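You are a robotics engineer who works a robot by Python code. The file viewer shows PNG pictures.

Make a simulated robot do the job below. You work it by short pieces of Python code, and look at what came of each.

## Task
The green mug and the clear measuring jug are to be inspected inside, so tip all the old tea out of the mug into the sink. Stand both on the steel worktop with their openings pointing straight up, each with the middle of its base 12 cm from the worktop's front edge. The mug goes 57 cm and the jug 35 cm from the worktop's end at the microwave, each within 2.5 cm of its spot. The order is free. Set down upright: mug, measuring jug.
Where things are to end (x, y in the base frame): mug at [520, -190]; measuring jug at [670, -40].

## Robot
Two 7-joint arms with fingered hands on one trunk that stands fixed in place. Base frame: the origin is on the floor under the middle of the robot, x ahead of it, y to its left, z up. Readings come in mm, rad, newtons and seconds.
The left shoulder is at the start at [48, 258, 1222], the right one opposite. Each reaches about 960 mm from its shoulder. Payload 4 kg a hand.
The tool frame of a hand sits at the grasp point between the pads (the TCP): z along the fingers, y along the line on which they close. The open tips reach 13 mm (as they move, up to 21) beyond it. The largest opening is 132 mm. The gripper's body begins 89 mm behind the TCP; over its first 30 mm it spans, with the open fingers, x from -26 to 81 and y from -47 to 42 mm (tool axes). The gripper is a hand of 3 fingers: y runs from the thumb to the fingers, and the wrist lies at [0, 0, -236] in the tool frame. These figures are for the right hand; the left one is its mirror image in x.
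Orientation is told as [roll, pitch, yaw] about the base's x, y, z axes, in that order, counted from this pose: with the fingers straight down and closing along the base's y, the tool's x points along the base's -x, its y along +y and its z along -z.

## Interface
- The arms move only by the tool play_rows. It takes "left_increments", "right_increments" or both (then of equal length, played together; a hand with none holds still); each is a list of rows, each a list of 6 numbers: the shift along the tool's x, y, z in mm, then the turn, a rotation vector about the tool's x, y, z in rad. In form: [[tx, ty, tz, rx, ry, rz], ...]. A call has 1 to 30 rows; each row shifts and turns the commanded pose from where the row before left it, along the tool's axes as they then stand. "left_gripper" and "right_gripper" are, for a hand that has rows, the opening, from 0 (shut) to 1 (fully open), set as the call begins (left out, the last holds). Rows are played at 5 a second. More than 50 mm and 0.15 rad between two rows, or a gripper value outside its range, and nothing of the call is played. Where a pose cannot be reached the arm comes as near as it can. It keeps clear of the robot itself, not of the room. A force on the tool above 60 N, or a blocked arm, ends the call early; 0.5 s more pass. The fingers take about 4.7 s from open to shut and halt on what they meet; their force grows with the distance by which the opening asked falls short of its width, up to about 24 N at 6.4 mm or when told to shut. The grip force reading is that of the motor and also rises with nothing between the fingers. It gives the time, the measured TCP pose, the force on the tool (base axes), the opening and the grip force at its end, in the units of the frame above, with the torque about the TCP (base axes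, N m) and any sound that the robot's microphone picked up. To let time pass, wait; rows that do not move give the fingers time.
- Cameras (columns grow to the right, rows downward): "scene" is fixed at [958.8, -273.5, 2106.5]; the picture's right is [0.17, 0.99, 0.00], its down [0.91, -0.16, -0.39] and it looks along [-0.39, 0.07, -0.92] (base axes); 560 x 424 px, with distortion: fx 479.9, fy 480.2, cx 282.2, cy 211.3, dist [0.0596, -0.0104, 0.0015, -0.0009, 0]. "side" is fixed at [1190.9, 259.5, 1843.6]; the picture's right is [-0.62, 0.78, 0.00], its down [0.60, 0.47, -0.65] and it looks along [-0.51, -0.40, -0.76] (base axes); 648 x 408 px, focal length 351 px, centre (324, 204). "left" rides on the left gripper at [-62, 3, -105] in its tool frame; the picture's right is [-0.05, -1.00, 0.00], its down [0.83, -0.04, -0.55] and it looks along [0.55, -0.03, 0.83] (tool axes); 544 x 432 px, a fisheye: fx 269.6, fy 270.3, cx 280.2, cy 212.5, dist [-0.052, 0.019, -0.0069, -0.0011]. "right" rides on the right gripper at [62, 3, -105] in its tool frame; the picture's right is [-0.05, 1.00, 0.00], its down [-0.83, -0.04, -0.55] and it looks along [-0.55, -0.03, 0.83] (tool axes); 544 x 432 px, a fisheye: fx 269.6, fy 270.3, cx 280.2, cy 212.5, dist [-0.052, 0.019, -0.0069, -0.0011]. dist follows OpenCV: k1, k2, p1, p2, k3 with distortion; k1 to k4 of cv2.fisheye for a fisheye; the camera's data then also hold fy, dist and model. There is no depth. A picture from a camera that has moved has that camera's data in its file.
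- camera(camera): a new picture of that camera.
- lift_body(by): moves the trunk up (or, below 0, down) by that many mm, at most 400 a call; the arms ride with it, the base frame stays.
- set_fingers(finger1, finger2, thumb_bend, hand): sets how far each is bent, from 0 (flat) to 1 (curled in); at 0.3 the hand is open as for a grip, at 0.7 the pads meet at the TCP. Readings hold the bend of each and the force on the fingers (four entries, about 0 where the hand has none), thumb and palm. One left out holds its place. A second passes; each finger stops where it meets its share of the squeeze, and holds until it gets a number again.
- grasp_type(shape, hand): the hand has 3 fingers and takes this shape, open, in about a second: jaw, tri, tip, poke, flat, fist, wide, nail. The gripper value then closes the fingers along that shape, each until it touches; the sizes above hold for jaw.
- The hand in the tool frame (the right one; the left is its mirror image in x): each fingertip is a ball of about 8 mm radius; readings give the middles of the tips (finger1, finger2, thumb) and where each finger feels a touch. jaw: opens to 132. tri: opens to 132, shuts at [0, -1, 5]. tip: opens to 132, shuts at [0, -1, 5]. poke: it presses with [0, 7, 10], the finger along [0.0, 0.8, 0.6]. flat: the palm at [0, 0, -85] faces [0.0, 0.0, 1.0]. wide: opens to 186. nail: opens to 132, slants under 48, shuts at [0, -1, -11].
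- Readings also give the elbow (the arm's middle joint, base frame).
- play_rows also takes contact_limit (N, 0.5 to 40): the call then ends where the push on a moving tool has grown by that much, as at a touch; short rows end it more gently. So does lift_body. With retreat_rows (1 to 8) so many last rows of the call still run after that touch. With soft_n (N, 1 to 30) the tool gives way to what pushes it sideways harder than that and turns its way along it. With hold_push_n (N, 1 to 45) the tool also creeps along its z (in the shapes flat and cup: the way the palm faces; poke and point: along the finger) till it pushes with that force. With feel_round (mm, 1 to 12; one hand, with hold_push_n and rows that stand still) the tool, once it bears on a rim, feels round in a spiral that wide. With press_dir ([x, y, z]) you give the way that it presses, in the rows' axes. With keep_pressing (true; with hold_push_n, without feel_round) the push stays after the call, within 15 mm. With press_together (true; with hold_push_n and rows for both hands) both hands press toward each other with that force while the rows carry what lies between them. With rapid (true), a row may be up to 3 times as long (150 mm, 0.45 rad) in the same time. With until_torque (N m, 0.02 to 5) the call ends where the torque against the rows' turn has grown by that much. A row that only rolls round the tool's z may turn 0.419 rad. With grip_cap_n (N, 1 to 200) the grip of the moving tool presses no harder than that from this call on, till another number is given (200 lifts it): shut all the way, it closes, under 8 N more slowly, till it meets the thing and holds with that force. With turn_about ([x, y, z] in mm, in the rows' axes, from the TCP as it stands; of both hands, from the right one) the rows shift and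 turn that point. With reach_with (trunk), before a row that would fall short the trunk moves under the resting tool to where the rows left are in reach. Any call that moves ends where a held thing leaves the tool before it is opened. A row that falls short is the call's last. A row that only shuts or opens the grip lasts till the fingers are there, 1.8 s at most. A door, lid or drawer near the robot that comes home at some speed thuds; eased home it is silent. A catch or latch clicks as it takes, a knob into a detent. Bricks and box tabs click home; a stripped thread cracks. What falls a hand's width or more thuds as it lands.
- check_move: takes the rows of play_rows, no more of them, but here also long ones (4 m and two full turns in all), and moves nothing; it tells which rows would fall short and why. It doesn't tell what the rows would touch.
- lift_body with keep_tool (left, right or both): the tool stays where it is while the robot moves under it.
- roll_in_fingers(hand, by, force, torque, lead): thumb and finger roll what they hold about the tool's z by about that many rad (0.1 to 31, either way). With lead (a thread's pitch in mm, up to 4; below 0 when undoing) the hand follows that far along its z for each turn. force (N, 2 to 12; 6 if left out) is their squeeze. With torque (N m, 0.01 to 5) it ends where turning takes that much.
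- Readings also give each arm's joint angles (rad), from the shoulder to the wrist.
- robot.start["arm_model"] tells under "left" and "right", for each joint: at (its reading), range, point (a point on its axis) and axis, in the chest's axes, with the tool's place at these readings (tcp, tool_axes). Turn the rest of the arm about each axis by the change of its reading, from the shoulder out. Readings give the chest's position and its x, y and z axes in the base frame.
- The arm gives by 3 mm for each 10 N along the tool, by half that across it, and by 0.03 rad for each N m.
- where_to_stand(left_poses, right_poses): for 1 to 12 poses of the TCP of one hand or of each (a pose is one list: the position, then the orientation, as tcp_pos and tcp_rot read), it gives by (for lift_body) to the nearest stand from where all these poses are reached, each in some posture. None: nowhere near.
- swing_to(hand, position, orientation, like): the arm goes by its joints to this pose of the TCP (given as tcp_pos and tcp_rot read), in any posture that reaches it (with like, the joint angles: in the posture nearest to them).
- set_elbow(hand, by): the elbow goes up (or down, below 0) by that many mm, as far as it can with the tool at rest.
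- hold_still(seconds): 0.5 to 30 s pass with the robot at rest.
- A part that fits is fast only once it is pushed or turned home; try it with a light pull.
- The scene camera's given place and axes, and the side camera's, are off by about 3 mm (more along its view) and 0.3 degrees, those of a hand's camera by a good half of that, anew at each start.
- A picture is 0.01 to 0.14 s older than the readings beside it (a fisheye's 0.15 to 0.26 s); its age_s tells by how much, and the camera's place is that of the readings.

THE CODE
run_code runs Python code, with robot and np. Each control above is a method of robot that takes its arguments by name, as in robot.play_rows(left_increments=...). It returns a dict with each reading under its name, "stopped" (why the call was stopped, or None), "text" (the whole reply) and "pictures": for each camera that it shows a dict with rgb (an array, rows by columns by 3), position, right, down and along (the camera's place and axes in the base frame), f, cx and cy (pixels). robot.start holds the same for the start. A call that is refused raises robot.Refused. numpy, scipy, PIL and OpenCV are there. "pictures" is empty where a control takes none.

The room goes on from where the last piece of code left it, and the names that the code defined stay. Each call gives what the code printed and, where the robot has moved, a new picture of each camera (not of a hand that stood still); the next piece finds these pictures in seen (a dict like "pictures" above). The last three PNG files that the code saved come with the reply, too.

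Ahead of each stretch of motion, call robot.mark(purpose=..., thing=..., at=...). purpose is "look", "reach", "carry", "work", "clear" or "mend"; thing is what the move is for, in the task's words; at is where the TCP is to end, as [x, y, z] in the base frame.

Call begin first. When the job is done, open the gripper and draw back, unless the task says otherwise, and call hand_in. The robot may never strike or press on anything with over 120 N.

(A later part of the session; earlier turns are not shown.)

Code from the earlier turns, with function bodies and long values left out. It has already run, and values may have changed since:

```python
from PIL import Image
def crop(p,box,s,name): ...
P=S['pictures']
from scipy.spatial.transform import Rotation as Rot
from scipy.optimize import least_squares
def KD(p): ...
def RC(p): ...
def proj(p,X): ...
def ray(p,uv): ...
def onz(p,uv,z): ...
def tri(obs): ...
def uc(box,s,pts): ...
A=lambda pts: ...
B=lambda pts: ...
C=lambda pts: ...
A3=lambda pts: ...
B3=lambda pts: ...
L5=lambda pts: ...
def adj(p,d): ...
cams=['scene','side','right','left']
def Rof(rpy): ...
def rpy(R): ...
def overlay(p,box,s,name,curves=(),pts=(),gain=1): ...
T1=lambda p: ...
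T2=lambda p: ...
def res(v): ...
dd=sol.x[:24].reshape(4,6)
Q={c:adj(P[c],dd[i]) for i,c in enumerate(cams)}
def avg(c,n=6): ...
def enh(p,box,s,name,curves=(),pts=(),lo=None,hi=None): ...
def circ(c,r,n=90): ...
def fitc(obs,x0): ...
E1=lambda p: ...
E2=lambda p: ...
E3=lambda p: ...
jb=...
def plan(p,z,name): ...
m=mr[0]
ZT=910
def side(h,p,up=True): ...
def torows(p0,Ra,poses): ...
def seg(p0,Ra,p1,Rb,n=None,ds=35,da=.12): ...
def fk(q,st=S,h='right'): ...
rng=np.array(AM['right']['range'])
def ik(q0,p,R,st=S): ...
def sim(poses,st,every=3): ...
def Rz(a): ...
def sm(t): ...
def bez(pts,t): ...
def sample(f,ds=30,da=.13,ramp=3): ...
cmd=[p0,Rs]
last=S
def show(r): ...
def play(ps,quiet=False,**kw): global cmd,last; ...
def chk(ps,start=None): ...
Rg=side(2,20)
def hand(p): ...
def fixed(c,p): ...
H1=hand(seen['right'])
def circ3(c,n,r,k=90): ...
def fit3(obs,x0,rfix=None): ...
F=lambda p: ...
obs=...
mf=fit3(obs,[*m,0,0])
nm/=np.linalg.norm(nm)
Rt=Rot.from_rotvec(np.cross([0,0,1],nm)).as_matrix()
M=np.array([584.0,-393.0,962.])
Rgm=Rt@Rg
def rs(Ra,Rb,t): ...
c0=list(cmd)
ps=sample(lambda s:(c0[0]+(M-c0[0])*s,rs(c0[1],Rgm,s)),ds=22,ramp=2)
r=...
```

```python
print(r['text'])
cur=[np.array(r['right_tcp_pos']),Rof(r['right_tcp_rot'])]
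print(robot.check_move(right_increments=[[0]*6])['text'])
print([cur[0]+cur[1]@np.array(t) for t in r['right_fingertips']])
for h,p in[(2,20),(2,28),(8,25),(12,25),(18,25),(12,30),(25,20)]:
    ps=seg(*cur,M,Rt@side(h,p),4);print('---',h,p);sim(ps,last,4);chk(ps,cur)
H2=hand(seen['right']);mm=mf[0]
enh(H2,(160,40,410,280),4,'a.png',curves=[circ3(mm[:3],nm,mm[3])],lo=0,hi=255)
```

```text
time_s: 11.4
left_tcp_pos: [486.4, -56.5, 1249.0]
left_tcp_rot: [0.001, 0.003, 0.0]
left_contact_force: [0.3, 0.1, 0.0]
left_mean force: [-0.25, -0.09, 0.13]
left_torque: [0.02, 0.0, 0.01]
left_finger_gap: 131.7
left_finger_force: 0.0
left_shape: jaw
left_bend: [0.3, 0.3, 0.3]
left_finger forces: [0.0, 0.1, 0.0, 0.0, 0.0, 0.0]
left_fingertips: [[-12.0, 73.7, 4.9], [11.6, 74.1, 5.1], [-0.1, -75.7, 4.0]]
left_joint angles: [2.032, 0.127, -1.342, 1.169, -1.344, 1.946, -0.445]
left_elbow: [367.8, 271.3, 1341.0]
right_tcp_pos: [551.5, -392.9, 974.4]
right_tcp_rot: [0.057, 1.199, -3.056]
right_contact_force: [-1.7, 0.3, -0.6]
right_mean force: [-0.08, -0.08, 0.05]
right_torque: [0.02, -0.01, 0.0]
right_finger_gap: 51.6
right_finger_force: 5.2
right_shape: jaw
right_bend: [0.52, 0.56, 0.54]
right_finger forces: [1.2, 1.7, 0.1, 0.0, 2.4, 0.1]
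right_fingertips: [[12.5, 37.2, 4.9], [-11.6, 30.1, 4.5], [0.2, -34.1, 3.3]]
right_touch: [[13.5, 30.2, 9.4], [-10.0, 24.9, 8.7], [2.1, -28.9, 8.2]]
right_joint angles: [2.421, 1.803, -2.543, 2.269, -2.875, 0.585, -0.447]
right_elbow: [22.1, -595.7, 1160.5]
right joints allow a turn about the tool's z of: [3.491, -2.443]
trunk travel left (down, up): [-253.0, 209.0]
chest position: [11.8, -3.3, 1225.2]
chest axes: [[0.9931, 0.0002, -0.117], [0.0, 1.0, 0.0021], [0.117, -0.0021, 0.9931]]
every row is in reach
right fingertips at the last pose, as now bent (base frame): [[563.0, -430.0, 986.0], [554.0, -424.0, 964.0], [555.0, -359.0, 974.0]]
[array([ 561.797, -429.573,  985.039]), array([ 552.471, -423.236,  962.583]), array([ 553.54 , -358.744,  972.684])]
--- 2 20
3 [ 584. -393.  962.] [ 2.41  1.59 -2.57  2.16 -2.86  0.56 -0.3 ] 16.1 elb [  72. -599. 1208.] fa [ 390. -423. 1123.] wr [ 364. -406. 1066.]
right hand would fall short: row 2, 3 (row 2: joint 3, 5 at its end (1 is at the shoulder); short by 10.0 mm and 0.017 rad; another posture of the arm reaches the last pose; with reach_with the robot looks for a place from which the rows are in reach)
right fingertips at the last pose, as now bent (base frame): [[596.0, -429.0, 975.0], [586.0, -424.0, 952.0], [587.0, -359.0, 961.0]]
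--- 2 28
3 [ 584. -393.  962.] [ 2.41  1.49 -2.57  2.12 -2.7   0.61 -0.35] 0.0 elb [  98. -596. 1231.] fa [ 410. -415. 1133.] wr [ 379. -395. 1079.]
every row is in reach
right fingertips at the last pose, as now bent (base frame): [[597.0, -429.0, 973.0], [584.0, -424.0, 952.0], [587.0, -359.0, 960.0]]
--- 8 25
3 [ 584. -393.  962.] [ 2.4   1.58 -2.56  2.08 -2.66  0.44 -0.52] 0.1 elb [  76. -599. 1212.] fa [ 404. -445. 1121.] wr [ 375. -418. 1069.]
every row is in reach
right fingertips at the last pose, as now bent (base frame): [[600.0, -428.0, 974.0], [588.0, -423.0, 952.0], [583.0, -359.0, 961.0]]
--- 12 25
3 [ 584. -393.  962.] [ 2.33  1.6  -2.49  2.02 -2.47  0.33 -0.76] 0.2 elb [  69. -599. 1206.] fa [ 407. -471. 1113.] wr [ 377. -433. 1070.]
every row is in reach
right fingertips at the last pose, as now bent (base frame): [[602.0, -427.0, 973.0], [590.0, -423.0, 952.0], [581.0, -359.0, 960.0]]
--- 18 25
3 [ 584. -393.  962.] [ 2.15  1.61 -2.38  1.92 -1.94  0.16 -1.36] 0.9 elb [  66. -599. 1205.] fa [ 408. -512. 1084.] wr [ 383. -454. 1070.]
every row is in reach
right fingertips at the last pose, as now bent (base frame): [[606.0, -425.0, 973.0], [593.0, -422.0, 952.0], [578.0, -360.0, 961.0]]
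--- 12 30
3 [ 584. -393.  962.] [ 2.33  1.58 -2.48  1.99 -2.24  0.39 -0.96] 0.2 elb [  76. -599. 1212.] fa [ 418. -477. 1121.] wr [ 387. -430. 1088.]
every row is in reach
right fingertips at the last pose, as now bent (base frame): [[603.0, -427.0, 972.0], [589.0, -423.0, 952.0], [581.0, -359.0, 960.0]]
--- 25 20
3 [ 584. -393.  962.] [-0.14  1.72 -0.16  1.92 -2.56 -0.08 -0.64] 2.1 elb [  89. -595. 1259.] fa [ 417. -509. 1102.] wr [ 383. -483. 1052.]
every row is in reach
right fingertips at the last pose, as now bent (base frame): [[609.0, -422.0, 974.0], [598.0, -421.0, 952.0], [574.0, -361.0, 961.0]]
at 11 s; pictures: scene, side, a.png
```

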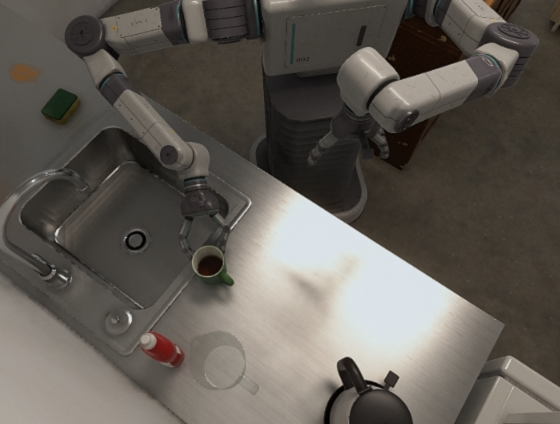

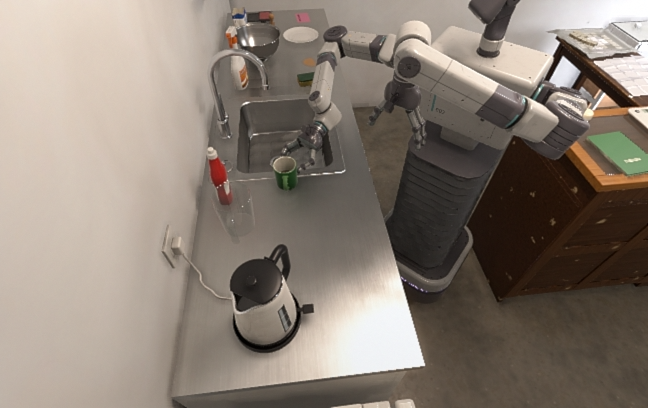

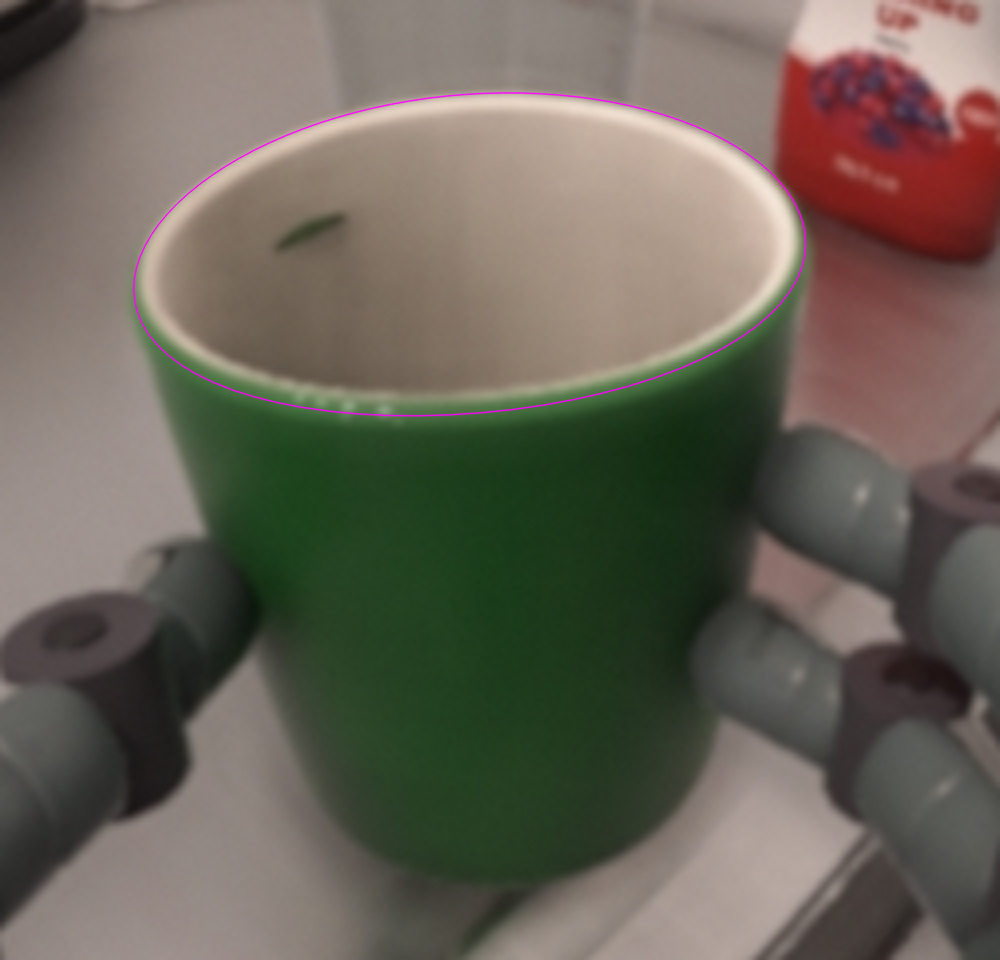

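```python
cmd=[cur[0]+[1.0,-.3,0.5],cur[1]]
def mugplan(hg,pg,hp,pp,hq,PP=np.array([470,-520,1015.]),phi=140):
    Rg=side(hg,pg);out={}
    out['in']=sample(lambda s:(cmd[0]+(M-cmd[0])*s,rs(cmd[1],Rt@Rg,min(1,s*1.2))),ds=14,da=.07,ramp=1.5)
    out['tosink']=sample(lambda s:(bez([M,M+[0,0,55],M+[-20,-25,55],PP],s),rs(Rt,np.eye(3),sm(s*3))@side(hg+(hp-hg)*sm(s),pg)),ds=25)
    fp=lambda s:(PP,side(hp,pg+(pp-pg)*s)@Rz(np.radians(phi)*s))
    out['pour']=sample(fp,da=.11)
    out['back']=sample(lambda s:fp(1-s),da=.14)
    G=np.array([517,-190,975.])
    out['tospot']=sample(lambda s:(bez([PP,PP+[50,100,5],G+[0,0,60],G],s),side(hp+(hq-hp)*sm(s),pg)),ds=35)
    return out
def simq(ps,q):
    Qs=[];E=[]
    for p,R in ps: q,e=ik(q,p,R,last);Qs.append(q);E.append(e)
    return np.array(Qs),np.array(E)
def rep(pl,q=None):
    q=np.array(last['right_joint angles']) if q is None else q
    for k,ps in pl.items():
        Qs,E=simq(ps,q);d=np.abs(np.diff(np.r_[[q],Qs],axis=0)).max();q=Qs[-1];_,_,pt,ax=fk(q,last)
        print(k,len(ps),'end',np.round(q,2),'margin',np.round(np.minimum(Qs-rng[:,0],rng[:,1]-Qs).min(0),2),'minq6 %.2f dq %.2f err %.1f'%(np.abs(Qs[:,5]).min(),d,E.max()),'elb',np.round(pt[3]),'fa',np.round(pt[5]-65*ax[5]))
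    return q
for a in[(10,28,10,18,30),(10,30,0,20,30),(10,30,5,20,35),(12,32,5,20,30),(10,30,15,20,25)]:
    print(a);pl=mugplan(*a);rep(pl);chk(sum(pl.values(),[]))
    print('tilt',np.degrees(np.arccos((pl['pour'][-1][1]@side(0,a[1]).T@[0,0,1])[2])))
```

```text
(10, 28, 10, 18, 30)
in 5 end [ 2.34  1.58 -2.49  2.03 -2.43  0.41 -0.76] margin [0.55 0.81 0.01 0.28 0.02 1.44 2.2 ] minq6 0.41 dq 0.17 err 0.1 elb [  76. -599. 1212.] fa [ 413. -463. 1123.]
tosink 11 end [ 2.21  2.24 -2.17  2.03 -1.43  0.55 -2.15] margin [0.62 0.32 0.09 0.46 0.47 1.46 0.86] minq6 0.42 dq 0.20 err 0.1 elb [-109. -541. 1110.] fa [ 258. -613. 1095.]
pour 25 end [ 2.05  2.24 -2.29  2.07 -0.75  0.2  -0.42] margin [0.76 0.32 0.27 0.44 1.43 1.46 0.88] minq6 0.20 dq 0.09 err 0.0 elb [-124. -541. 1134.] fa [ 233. -580. 1029.]
back 21 end [ 2.19  2.24 -2.17  2.03 -1.42  0.54 -2.15] margin [0.77 0.32 0.28 0.44 1.44 1.47 0.85] minq6 0.21 dq 0.11 err 0.0 elb [-109. -542. 1114.] fa [ 257. -613. 1095.]
tospot 13 end [ 2.1   1.32 -2.27  2.34 -2.75  0.49 -0.35] margin [0.57 0.35 0.11 0.17 0.12 1.48 0.89] minq6 0.46 dq 0.27 err 0.2 elb [ 153. -582. 1246.] fa [ 372. -299. 1140.]
every row is in reach
right fingertips at the last pose, as now bent (base frame): [[543.0, -217.0, 984.0], [530.0, -217.0, 963.0], [501.0, -159.0, 974.0]]
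tilt 119.88086227981502
(10, 30, 0, 20, 30)
in 5 end [ 2.34  1.57 -2.48  2.02 -2.34  0.43 -0.83] margin [0.55 0.82 0.02 0.28 0.03 1.44 2.14] minq6 0.43 dq 0.18 err 0.1 elb [  79. -599. 1215.] fa [ 417. -465. 1126.]
tosink 11 end [ 2.14  2.21 -2.08  2.13 -1.84  0.56 -1.61] margin [0.6  0.36 0.09 0.37 0.55 1.4  1.4 ] minq6 0.44 dq 0.11 err 0.1 elb [-108. -548. 1128.] fa [ 264. -585. 1131.]
pour 25 end [ 2.57  2.57 -2.3   2.13 -1.85  0.65  0.46] margin [0.39 0.   0.26 0.38 0.99 1.32 1.42] minq6 0.56 dq 0.10 err 0.0 elb [-109. -464.  998.] fa [ 239. -579. 1071.]
back 21 end [ 2.08  2.19 -2.04  2.13 -1.83  0.52 -1.58] margin [0.4  0.01 0.27 0.38 1.01 1.36 1.42] minq6 0.52 dq 0.12 err 0.0 elb [-107. -552. 1141.] fa [ 265. -585. 1132.]
tospot 13 end [ 2.09  1.32 -2.24  2.32 -2.63  0.49 -0.45] margin [0.67 0.39 0.24 0.18 0.23 1.39 1.46] minq6 0.49 dq 0.13 err 0.1 elb [ 154. -582. 1246.] fa [ 379. -302. 1144.]
every row is in reach
right fingertips at the last pose, as now bent (base frame): [[543.0, -217.0, 983.0], [529.0, -217.0, 963.0], [501.0, -159.0, 973.0]]
tilt 116.89745651084408
(10, 30, 5, 20, 35)
in 5 end [ 2.34  1.57 -2.48  2.02 -2.34  0.43 -0.83] margin [0.55 0.82 0.02 0.28 0.03 1.44 2.14] minq6 0.43 dq 0.18 err 0.1 elb [  79. -599. 1215.] fa [ 417. -465. 1126.]
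tosink 11 end [ 2.18  2.22 -2.12  2.08 -1.64  0.56 -1.87] margin [0.61 0.34 0.09 0.42 0.55 1.45 1.14] minq6 0.44 dq 0.13 err 0.1 elb [-108. -545. 1120.] fa [ 262. -601. 1117.]
pour 25 end [ 2.29  2.36 -2.27  2.07 -1.5   0.41  0.28] margin [0.67 0.21 0.29 0.44 1.22 1.45 1.16] minq6 0.41 dq 0.10 err 0.0 elb [-124. -516. 1077.] fa [ 241. -594. 1062.]
back 21 end [ 2.17  2.22 -2.11  2.08 -1.64  0.56 -1.87] margin [0.67 0.21 0.29 0.44 1.23 1.45 1.14] minq6 0.41 dq 0.12 err 0.0 elb [-108. -546. 1121.] fa [ 262. -601. 1117.]
tospot 13 end [ 2.1   1.35 -2.27  2.26 -2.45  0.35 -0.7 ] margin [0.64 0.36 0.18 0.24 0.42 1.44 1.18] minq6 0.35 dq 0.14 err 0.1 elb [ 145. -585. 1243.] fa [ 394. -327. 1136.]
every row is in reach
right fingertips at the last pose, as now bent (base frame): [[545.0, -214.0, 983.0], [531.0, -216.0, 963.0], [498.0, -160.0, 973.0]]
tilt 116.89745651084408
(12, 32, 5, 20, 30)
in 6 end [ 2.31  1.56 -2.45  1.98 -2.17  0.42 -1.02] margin [0.55 0.81 0.02 0.28 0.03 1.44 1.96] minq6 0.42 dq 0.18 err 0.1 elb [  79. -598. 1215.] fa [ 422. -478. 1125.]
tosink 11 end [ 2.2   2.21 -2.11  2.07 -1.67  0.63 -1.83] margin [0.63 0.35 0.13 0.42 0.72 1.38 1.17] minq6 0.43 dq 0.11 err 0.1 elb [-103. -547. 1117.] fa [ 267. -601. 1126.]
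pour 25 end [ 2.39  2.41 -2.29  2.07 -1.57  0.49  0.29] margin [0.58 0.15 0.27 0.44 1.2  1.38 1.19] minq6 0.49 dq 0.10 err 0.0 elb [-121. -503. 1052.] fa [ 241. -595. 1062.]
back 21 end [ 2.2   2.21 -2.11  2.07 -1.67  0.62 -1.83] margin [0.58 0.15 0.28 0.44 1.2  1.38 1.17] minq6 0.50 dq 0.12 err 0.0 elb [-103. -547. 1118.] fa [ 267. -601. 1126.]
tospot 13 end [ 2.13  1.3  -2.27  2.3  -2.54  0.5  -0.51] margin [0.61 0.37 0.18 0.2  0.32 1.37 1.21] minq6 0.50 dq 0.16 err 0.1 elb [ 158. -580. 1252.] fa [ 385. -302. 1148.]
every row is in reach
right fingertips at the last pose, as now bent (base frame): [[543.0, -217.0, 983.0], [529.0, -217.0, 963.0], [501.0, -159.0, 973.0]]
tilt 115.4181476144493
(10, 30, 15, 20, 25)
in 5 end [ 2.34  1.57 -2.48  2.02 -2.34  0.43 -0.83] margin [0.55 0.82 0.02 0.28 0.03 1.44 2.14] minq6 0.43 dq 0.18 err 0.1 elb [  79. -599. 1215.] fa [ 417. -465. 1126.]
tosink 11 end [ 2.29  2.24 -2.2   1.98 -1.36  0.68 -2.26] margin [0.61 0.33 0.09 0.49 0.55 1.33 0.74] minq6 0.43 dq 0.27 err 0.2 elb [ -99. -541. 1098.] fa [ 265. -627. 1097.]
pour 25 end [ 2.05  2.21 -2.26  2.02 -0.74  0.33 -0.42] margin [0.68 0.32 0.31 0.49 1.5  1.33 0.76] minq6 0.33 dq 0.09 err 0.0 elb [-117. -546. 1137.] fa [ 239. -600. 1037.]
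back 21 end [ 2.27  2.23 -2.19  1.98 -1.35  0.67 -2.27] margin [0.69 0.33 0.31 0.49 1.51 1.34 0.73] minq6 0.34 dq 0.11 err 0.0 elb [ -99. -543. 1102.] fa [ 265. -627. 1097.]
tospot 13 end [ 2.12  1.26 -2.27  2.37 -2.75  0.63 -0.24] margin [0.53 0.35 0.1  0.14 0.11 1.35 0.76] minq6 0.54 dq 0.31 err 0.2 elb [ 169. -576. 1256.] fa [ 367. -277. 1148.]
every row is in reach
right fingertips at the last pose, as now bent (base frame): [[541.0, -219.0, 984.0], [527.0, -218.0, 963.0], [504.0, -158.0, 974.0]]
tilt 116.89745651084408
at 11 s; pictures: scene, side
```

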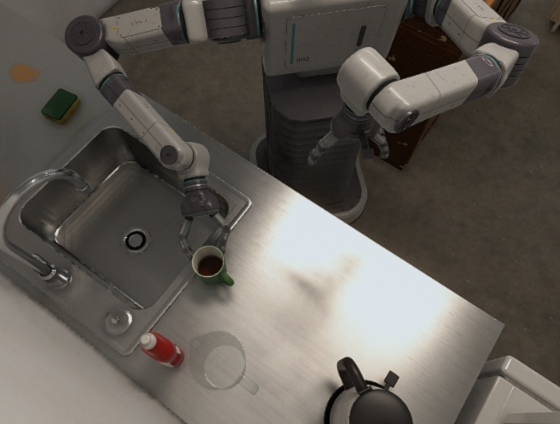

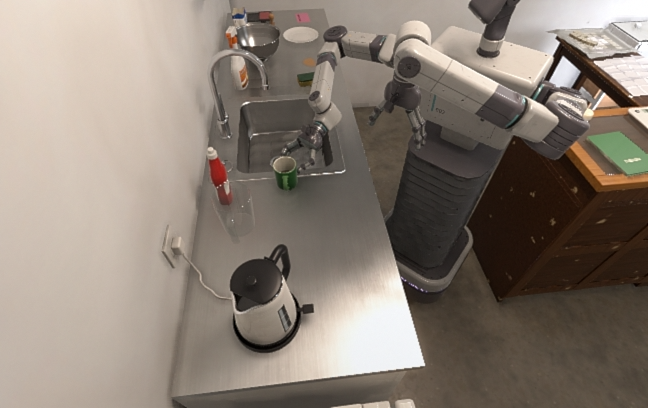

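```python
M=np.array([582.,-393.3,964.]);PG=28
pl=mugplan(10,PG,8,20,35)
def there(tol=5): return np.linalg.norm(np.array(last['right_tcp_pos'])-cmd[0])<tol and not last['stopped']
if chk(pl['in']):
    robot.mark(purpose='mend',thing='green mug',at=M.tolist())
    r=play([tuple(cmd)],quiet=True,right_gripper=.75);print(r['right_finger_gap'],r['time_s'])
    r=play(pl['in'])
    if there() and max(r['right_finger forces'])<1:
        robot.mark(purpose='reach',thing='green mug',at=M.tolist())
        r=play([tuple(cmd)],right_gripper=0.)
```

```text
every row is in reach
right fingertips at the last pose, as now bent (base frame): [[599.0, -427.0, 974.0], [586.0, -424.0, 953.0], [579.0, -359.0, 962.0]]
98.8 13.0
stopped None
time_s 14.5
right_tcp_pos [582.0, -392.6, 964.9]
right_tcp_rot [0.084, 1.04, -2.883]
right_contact_force [-0.3, -0.3, -0.2]
right_torque [-0.01, 0.0, -0.01]
right_finger_gap 98.9
right_finger_force 0.2
right_finger forces [0.1, 0.1, 0.0, 0.0, 0.0, 0.0]
right_fingertips [[12.0, 57.9, 5.9], [-12.3, 57.8, 5.3], [-0.9, -59.8, 4.0]]
right_joint angles [2.208, 1.607, -2.34, 2.049, -2.384, 0.424, -0.831]
right_elbow [66.7, -598.8, 1208.2]
chest position [12.6, -2.0, 1226.4]
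left_tcp_pos [486.6, -56.3, 1248.8]
extra {"right joints allow a turn about the tool's z of": [3.84, -2.094]}
err [0.  0.7 0.9] [-0.007  0.004  0.011]
stopped None
time_s 16.7
right_tcp_pos [581.7, -393.1, 964.7]
right_tcp_rot [0.074, 1.04, -2.894]
right_contact_force [0.6, 0.5, 0.3]
right_torque [-0.03, 0.0, 0.01]
right_finger_gap 69.6
right_finger_force 23.8
right_finger forces [12.4, 12.3, 0.1, 0.0, 24.2, 0.0]
right_fingertips [[12.3, 41.9, 5.4], [-11.5, 43.6, 4.7], [-0.6, -45.1, 4.0]]
right_joint angles [2.208, 1.609, -2.34, 2.049, -2.382, 0.424, -0.827]
right_elbow [66.7, -598.8, 1208.2]
chest position [12.6, -2.2, 1226.4]
left_tcp_pos [486.5, -56.5, 1248.9]
extra {'left_mean force': [0.31, -0.08, 0.12], 'right_mean force': [0.17, -0.1, 0.02], 'right_touch': [[10.6, 36.2, 4.7], [-10.3, 38.1, 6.1], [-0.2, -38.5, 4.0]], "right joints allow a turn about the tool's z of": [3.84, -2.094]}
err [-0.3  0.2  0.7] [-0.002  0.005  0.008]
at 17 s; pictures: scene, right, side
```

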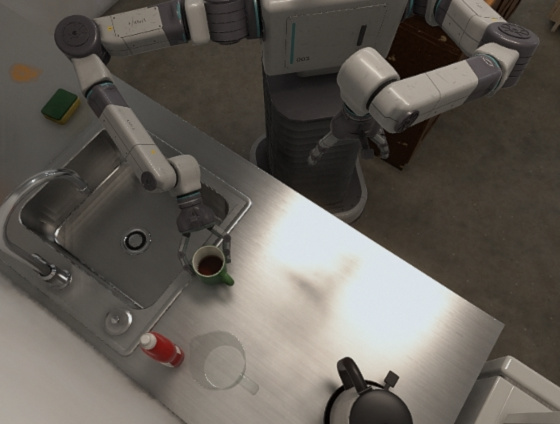

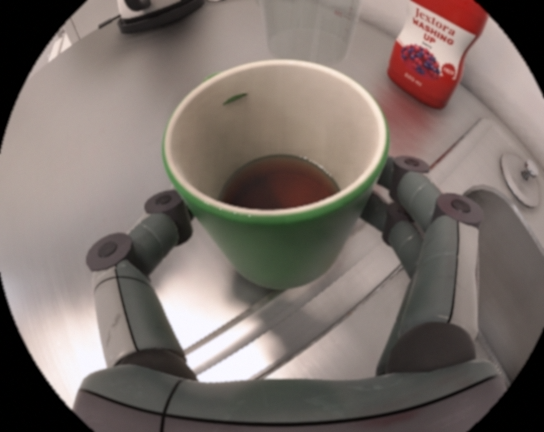

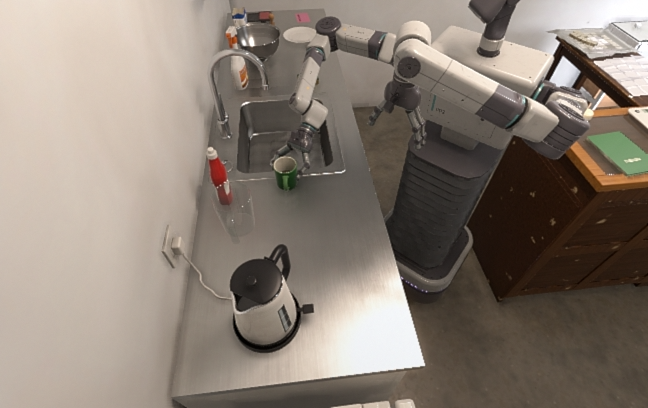

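```python
H3=hand(seen['right']);r3=last
tap,e=tri([(Q['scene'],A3((258,572))),(Q['side'],B3((437,266))),(Q['right'],(123,103))]);print(tap,e)
PP=np.array([460,-485,1000.])
pl=mugplan(10,PG,8,20,35,PP,145)
body=np.array([[x,y,z] for x in(50,81) for y in(-15,18) for z in(-89,-120)]+[[0,65,-45],[0,-65,-45],[0,0,-236]])
print('tap clearance',min(np.linalg.norm(p+body@R.T-tap,axis=1).min() for p,R in pl['pour']))
pl.pop('in');rep(pl)
if chk(pl['tosink']) and chk(pl['tosink']+pl['pour']):
    robot.mark(purpose='carry',thing='green mug',at=PP.tolist())
    r=play(pl['tosink'])
```

```text
[ 410.278 -637.581 1116.538] [array([-2. , -0.3]), array([-0.1, -0.4]), array([ 4.9, -0.7])]
tap clearance 79.9768459881722
tosink 10 end [ 2.    2.2  -2.12  2.14 -1.56  0.37 -1.94] margin [0.75 0.36 0.23 0.38 0.48 1.57 1.06] minq6 0.37 dq 0.17 err 0.1 elb [-117. -548. 1151.] fa [ 251. -576. 1090.]
pour 26 end [ 1.94  2.22 -2.29  2.17 -0.88  0.07 -0.19] margin [0.96 0.35 0.27 0.35 1.31 1.64 1.08] minq6 0.07 dq 0.10 err 0.0 elb [-127. -543. 1155.] fa [ 224. -545. 1025.]
back 21 end [ 1.98  2.2  -2.11  2.14 -1.55  0.36 -1.94] margin [0.98 0.35 0.28 0.35 1.32 1.65 1.06] minq6 0.07 dq 0.12 err 0.1 elb [-116. -549. 1155.] fa [ 251. -576. 1090.]
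tospot 12 end [ 2.05  1.37 -2.23  2.27 -2.55  0.34 -0.63] margin [0.71 0.39 0.22 0.22 0.31 1.54 1.12] minq6 0.34 dq 0.16 err 0.1 elb [ 140. -586. 1238.] fa [ 388. -327. 1132.]
every row is in reach
right fingertips at the last pose, as now bent (base frame): [[477.0, -526.0, 1010.0], [466.0, -528.0, 989.0], [457.0, -441.0, 1000.0]]
every row is in reach
right fingertips at the last pose, as now bent (base frame): [[450.0, -460.0, 968.0], [454.0, -444.0, 986.0], [478.0, -520.0, 1025.0]]
stopped None
time_s 19.0
right_tcp_pos [459.5, -486.7, 1002.2]
right_tcp_rot [0.008, 1.079, -2.991]
right_contact_force [-1.2, -0.4, -2.7]
right_torque [0.01, 0.06, -0.02]
right_finger_gap 69.6
right_finger_force 24.2
right_finger forces [12.4, 11.9, 0.0, 0.0, 24.2, 0.0]
right_fingertips [[12.3, 41.9, 5.4], [-11.5, 43.6, 4.7], [-0.6, -45.1, 4.0]]
right_joint angles [1.88, 2.176, -2.035, 2.152, -1.511, 0.319, -1.939]
right_elbow [-117.4, -553.6, 1173.4]
chest position [11.6, -2.9, 1224.4]
left_tcp_pos [486.4, -56.5, 1249.0]
extra {'right_touch': [[11.3, 37.4, 5.0], [-11.1, 37.5, 5.0], [-0.7, -39.3, 4.2]], "right joints allow a turn about the tool's z of": [6.283, -1.047]}
err [-0.5 -1.7  2.2] [-0.004  0.003  0.004]
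at 19 s; pictures: scene, right, side
```

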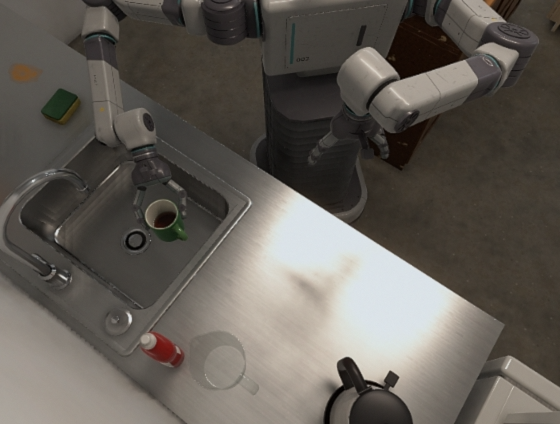

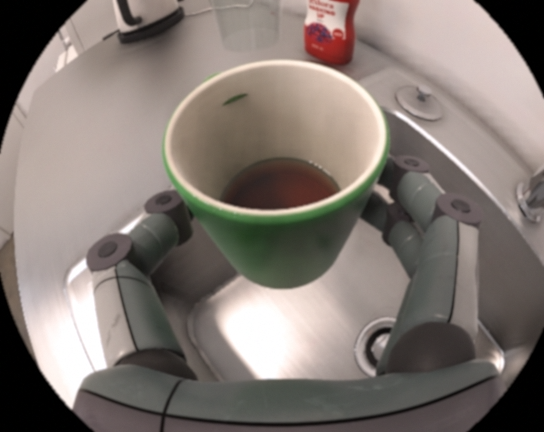

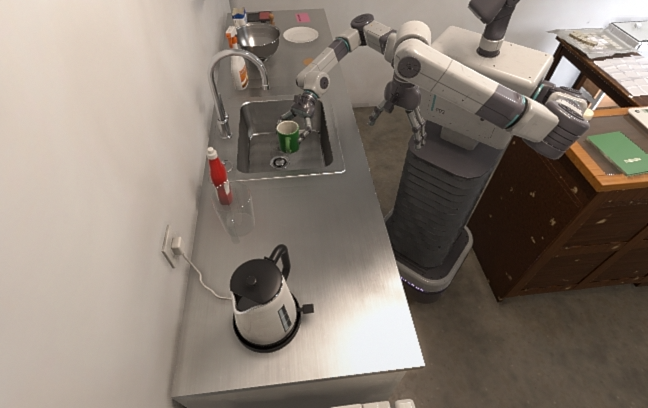

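```python
PE=np.array([458,-500,988.])
fp=lambda s:(PP+(PE-PP)*s,side(8-5*s,PG-6*s)@Rz(np.radians(146)*s))
ps=sample(fp,da=.1)
print('tap clearance',min(np.linalg.norm(p+body@R.T-tap,axis=1).min() for p,R in ps))
print('tilt',np.degrees(np.arccos((ps[-1][1]@side(0,PG).T@[0,0,1])[2])))
rep({'pour':ps})
if chk(ps):
    robot.mark(purpose='work',thing='old tea out of the green mug into the sink',at=PE.tolist())
    r=play(ps)
    pp=r['pictures'];print(pp.keys())
    if 'right' in pp: Image.fromarray(pp['right']['rgb']).save('a.png')
    r2=robot.hold_still(seconds=1.5);print(r2['right_mean force'])
```

```text
tap clearance 79.72944539357128
tilt 120.18730292186014
pour 29 end [ 1.77  2.15 -2.2   2.17 -0.91 -0.07 -0.03] margin [1.08 0.4  0.37 0.34 1.35 1.7  1.09] minq6 0.00 dq 0.10 err 0.1 elb [-116. -556. 1187.] fa [ 220. -547. 1026.]
every row is in reach
right fingertips at the last pose, as now bent (base frame): [[449.0, -473.0, 956.0], [456.0, -458.0, 974.0], [474.0, -537.0, 1011.0]]
stopped None
time_s 25.1
right_tcp_pos [459.4, -499.6, 988.6]
right_tcp_rot [-0.947, -0.877, 1.121]
right_contact_force [-0.3, -0.2, -3.1]
right_torque [0.0, 0.03, 0.0]
right_finger_gap 69.1
right_finger_force 24.1
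right_finger forces [13.0, 11.8, 0.1, 0.1, 23.4, 0.0]
right_fingertips [[12.4, 43.2, 5.8], [-11.5, 43.6, 4.7], [-0.5, -44.8, 3.4]]
right_joint angles [1.782, 2.168, -2.211, 2.189, -0.838, -0.07, -0.127]
right_elbow [-118.8, -553.1, 1188.3]
chest position [11.8, -3.7, 1226.5]
left_tcp_pos [486.6, -56.6, 1248.8]
extra {'right_touch': [[11.7, 38.6, 5.0], [-9.9, 38.0, 5.7], [-0.1, -38.3, 4.2]], "right joints allow a turn about the tool's z of": [5.061, -5.236]}
err [1.4 0.4 0.6] [-0.    -0.001  0.003]
dict_keys([])
[0.09, -0.06, -2.85]
at 27 s; pictures: scene, right, side
```

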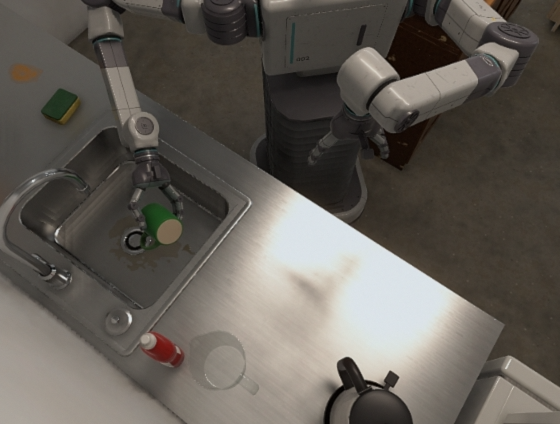

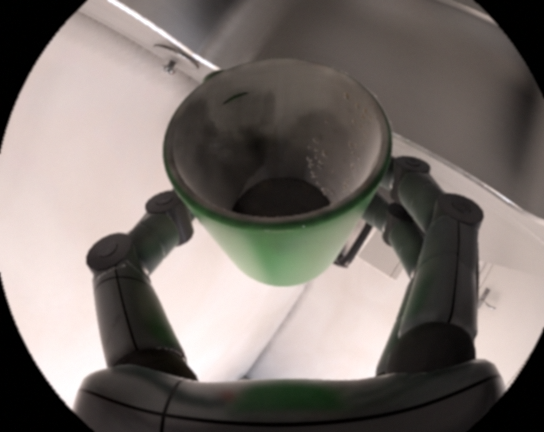

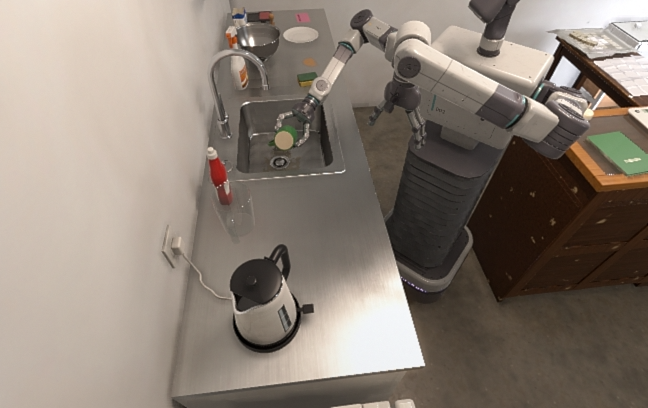

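```python
H4=hand(seen['right']);r4=r2
enh(H4,(150,45,410,300),4,'a.png',lo=0,hi=150)
enh(H3,(150,45,410,300),4,'b.png',lo=0,hi=255)
enh(seen['scene'],(60,150,260,320),5,'c.png',lo=0,hi=170)
```

```text
at 27 s; pictures: a.png, b.png, c.png
```

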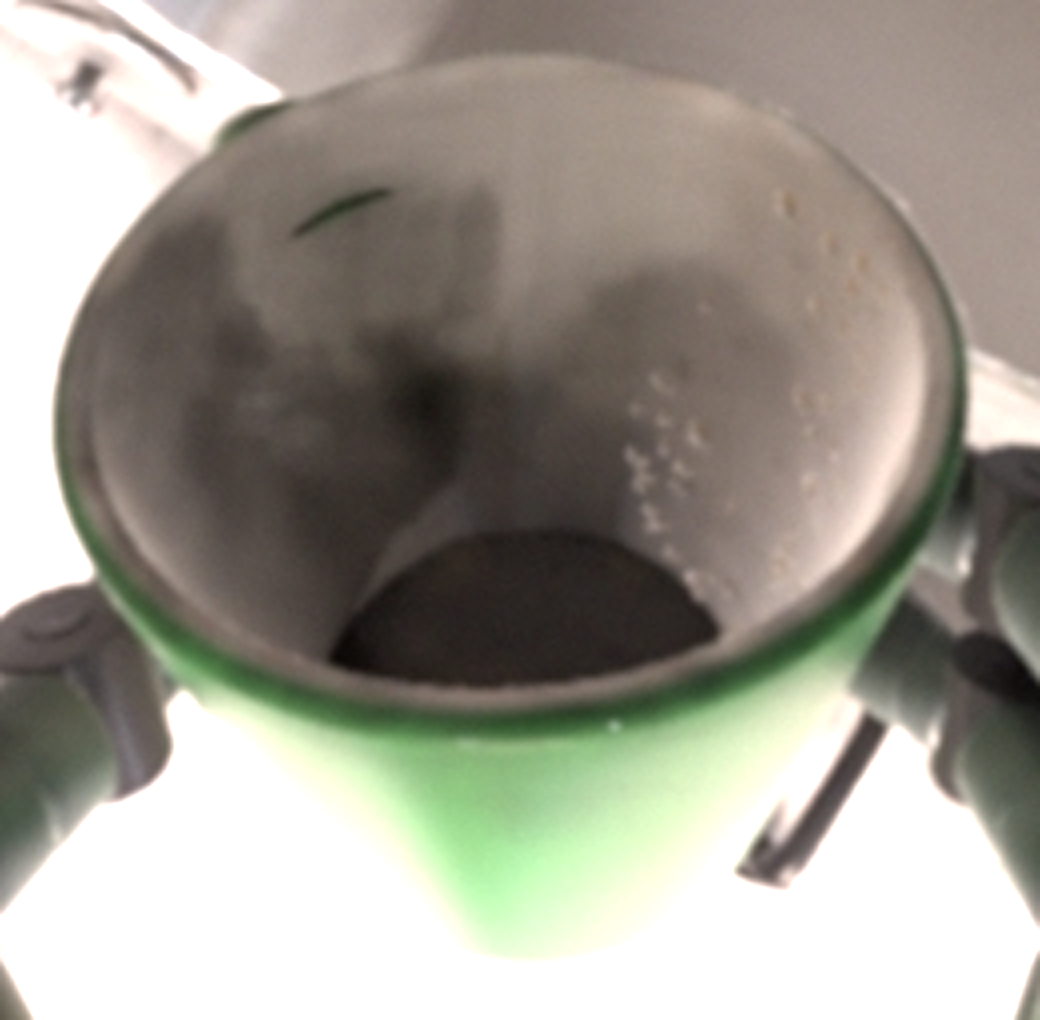

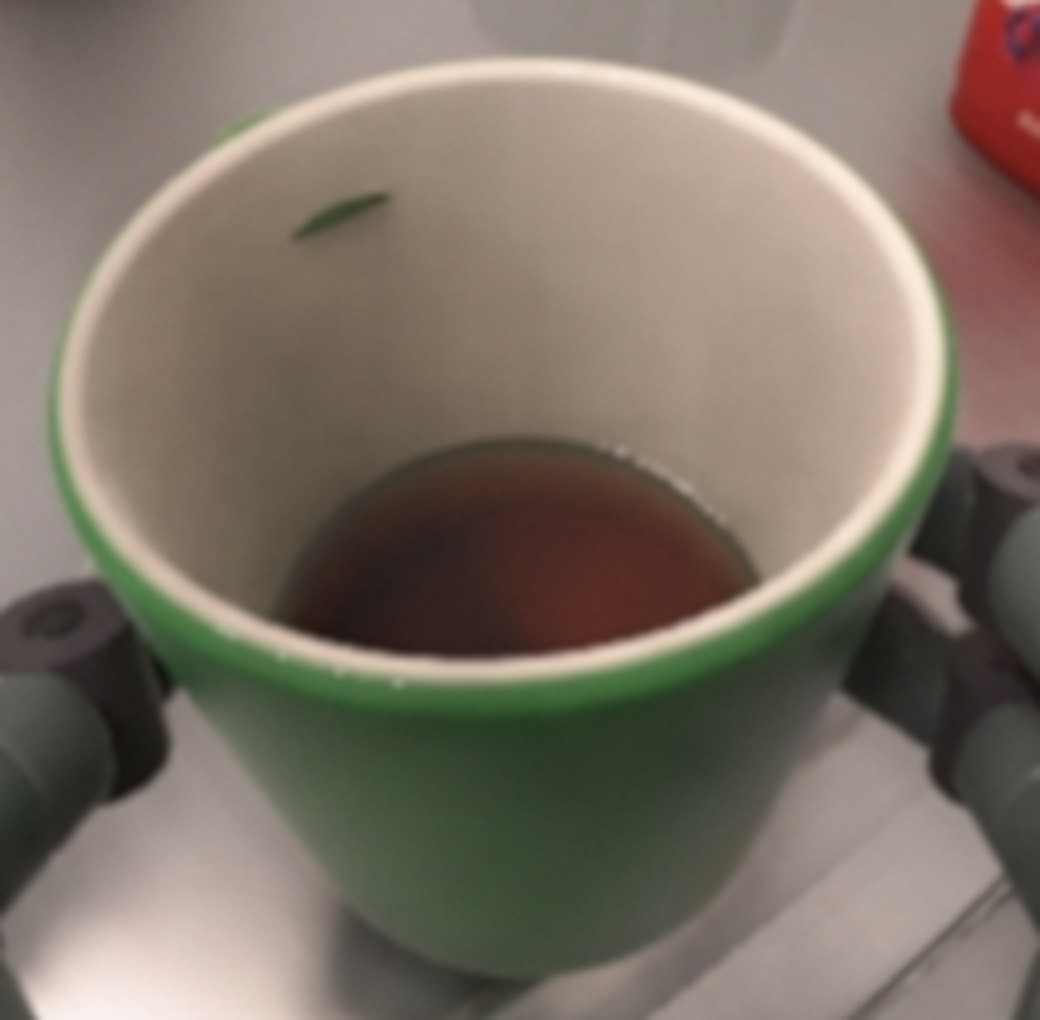

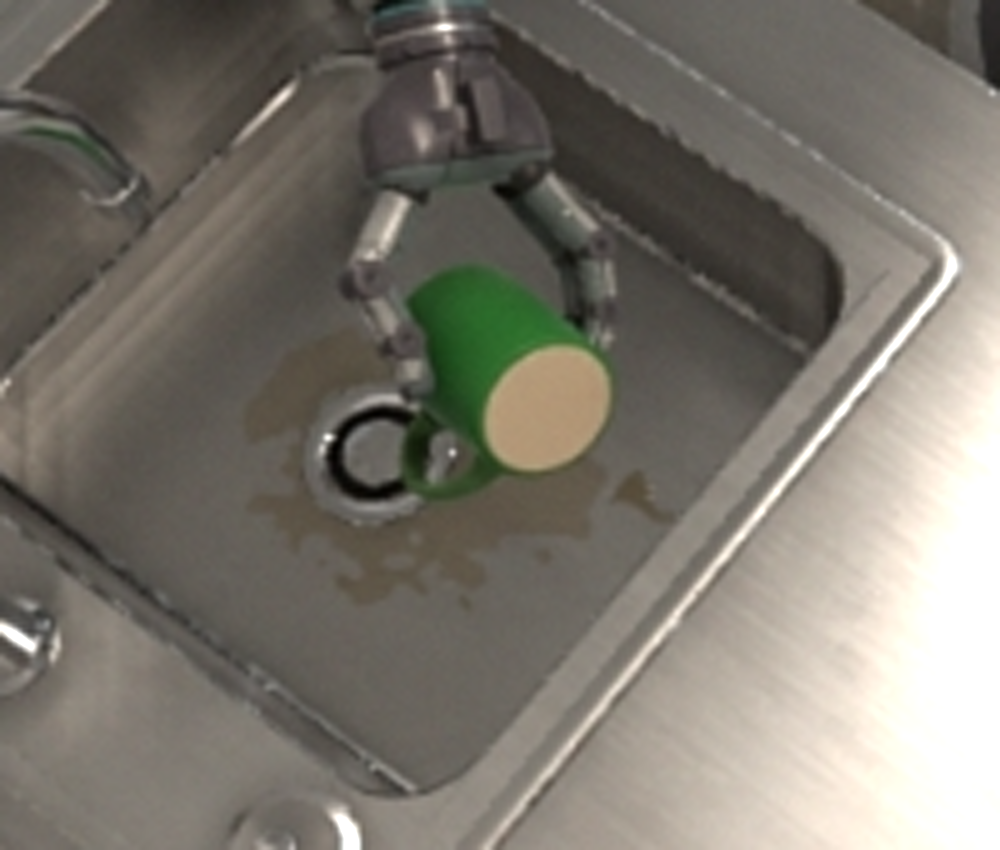

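```python
G4=lambda p:uc((150,45),4,p)
def inhand(H,rr,pts,rad=38.6):
    p=np.array(rr['right_tcp_pos']);R=Rof(rr['right_tcp_rot']);W=side(0,PG)@R.T
    q=dict(H);q['position']=W@(H['position']-p)
    for k in('right','down','along'):q[k]=W@H[k]
    return fit3([(q,pts,1)],[3,0,46,rad,0,0],rad)
print(inhand(H3,r3,G4([(57,400),(95,270),(200,160),(350,85),(520,57),(700,85),(850,175),(930,290),(945,400),(900,505),(780,605),(640,662),(480,682),(330,660),(180,595),(85,500)])))
print(inhand(H4,r4,G4([(62,420),(100,275),(200,163),(350,82),(520,53),(700,82),(850,168),(940,295),(955,400),(905,530),(780,635),(640,692),(480,711),(330,690),(180,618),(90,520)])))
GM=np.array([515,-191.5,978.])
def f(s):
    a=min(1,s/.72);t=np.clip((s-.42)/.58,0,1);t=t*t*(2-t)
    return bez([PE,PE+[40,90,15],GM+[-5,-25,55],GM],t)+np.array([0,0,10])*sm(s/.4)*(1-t),side(3+5*a+27*sm(t),PG-6*(1-a))@Rz(np.radians(146)*(1-(a+.5*a*a*(1-a))))
ps=sample(f,ds=36,da=.14);rep({'p':ps});print(np.round([p for p,R in ps]).T)
if chk(ps):
    robot.mark(purpose='carry',thing='green mug',at=[515,-191.5,962])
    r=play(ps)
```

```text
(array([ 5.352,  0.533, 43.187, 38.6  , -0.005, -0.02 ]), np.float64(0.5037516240137421))
(array([ 4.157,  1.134, 39.974, 38.601, -0.043, -0.01 ]), np.float64(0.3224112786430216))
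p 27 end [ 1.83  1.41 -2.    2.26 -2.44  0.35 -0.77] margin [1.03 0.39 0.34 0.23 0.42 1.64 1.65] minq6 0.01 dq 0.13 err 0.1 elb [ 130. -590. 1221.] fa [ 388. -336. 1130.]
[[ 458.  458.  458.  458.  458.  458.  458.  458.  458.  458.  458.  458.  458.  458.  460.  464.  470.  476.  483.  490.  496.  501.  505.  509.
   512.  514.  515.]
 [-500. -500. -500. -500. -500. -500. -500. -500. -500. -500. -500. -500. -500. -499. -494. -485. -469. -447. -418. -384. -348. -313. -277. -242.
  -211. -196. -192.]
 [ 988.  988.  989.  990.  991.  992.  993.  994.  995.  996.  997.  998.  998.  998.  999. 1000. 1002. 1005. 1008. 1011. 1013. 1014. 1013. 1008.
   998.  985.  978.]]
every row is in reach
right fingertips at the last pose, as now bent (base frame): [[547.0, -221.0, 987.0], [538.0, -228.0, 965.0], [491.0, -154.0, 976.0]]
stopped None
time_s 32.3
right_tcp_pos [514.2, -190.3, 978.9]
right_tcp_rot [0.002, 1.077, -2.527]
right_contact_force [0.9, -0.4, -2.3]
right_torque [0.02, 0.08, -0.03]
right_finger_gap 69.6
right_finger_force 24.0
right_finger forces [12.6, 12.0, 0.1, 0.1, 24.4, 0.0]
right_fingertips [[12.4, 43.2, 5.8], [-11.5, 43.6, 4.7], [-0.5, -44.8, 3.4]]
right_joint angles [1.843, 1.426, -2.004, 2.276, -2.41, 0.356, -0.81]
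right_elbow [125.9, -592.0, 1219.3]
chest position [12.2, -2.1, 1225.0]
left_tcp_pos [486.6, -56.5, 1248.9]
extra {'right_touch': [[10.6, 38.3, 4.7], [-10.8, 38.8, 5.8], [0.1, -39.4, 4.0]], "right joints allow a turn about the tool's z of": [4.014, -2.618]}
err [-0.8  1.2  0.9] [-0.004  0.004  0.002]
at 32 s; pictures: scene, right, side
```

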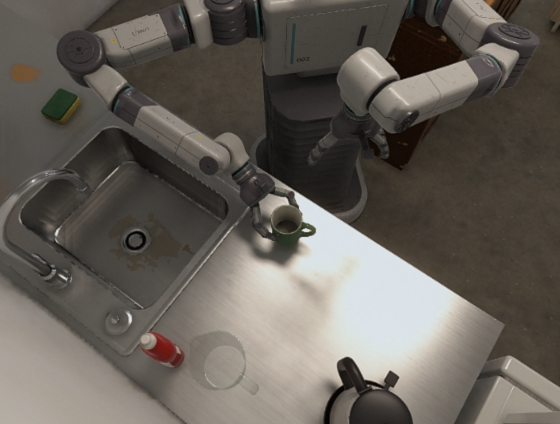

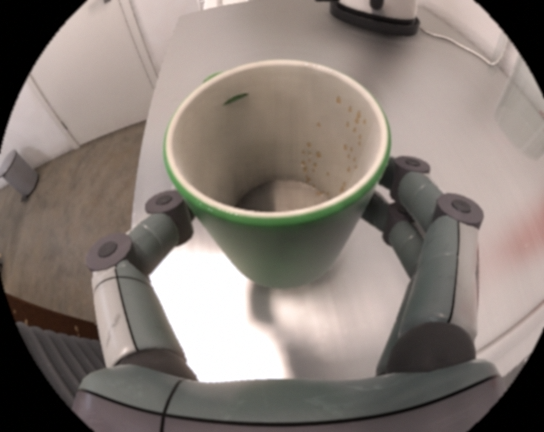

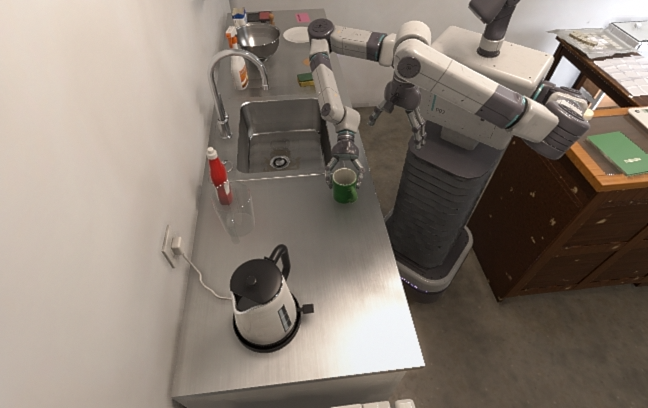

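```python
Rq=side(35,PG+1.3)
ps=[(np.array([513.5,-193,970.]),Rq)]+[(np.array([513.5,-193,z]),Rq) for z in(966,963.5,961.5,959.5,957.5,955.5,953.5,951.5)]
if chk(ps):
    r=play(ps,contact_limit=3.)
```

```text
every row is in reach
right fingertips at the last pose, as now bent (base frame): [[546.0, -222.0, 960.0], [536.0, -229.0, 939.0], [490.0, -155.0, 950.0]]
stopped stopped in row 6 (right hand): the force on the tool changed by as much as was asked; the commanded pose now lies on the row's line, as far along as the tool got
time_s 34.2
right_tcp_pos [511.5, -194.2, 963.2]
right_tcp_rot [0.0, 1.056, -2.528]
right_contact_force [1.1, -0.1, -1.2]
right_torque [-0.01, -0.05, 0.01]
right_finger_gap 69.6
right_finger_force 24.1
right_finger forces [12.5, 11.7, 0.1, 0.0, 24.6, 0.0]
right_fingertips [[12.4, 43.2, 5.8], [-11.5, 43.6, 4.7], [-0.5, -44.8, 3.4]]
right_joint angles [1.808, 1.415, -2.0, 2.265, -2.438, 0.356, -0.796]
right_elbow [128.0, -590.8, 1218.8]
chest position [11.8, -2.2, 1225.0]
left_tcp_pos [486.6, -56.5, 1248.7]
extra {'right_touch': [[10.8, 37.7, 5.4], [-10.5, 37.5, 6.4], [-0.4, -38.2, 3.5]], "right joints allow a turn about the tool's z of": [4.014, -2.618], 'stopped in row 6 (right hand)': "the force on the tool changed by as much as was asked; the commanded pose now lies on the row's line, as far along as the tool got"}
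err [-2.  -1.2 11.7] [-0.002  0.003  0.003]
at 34 s; pictures: scene, right, side
```

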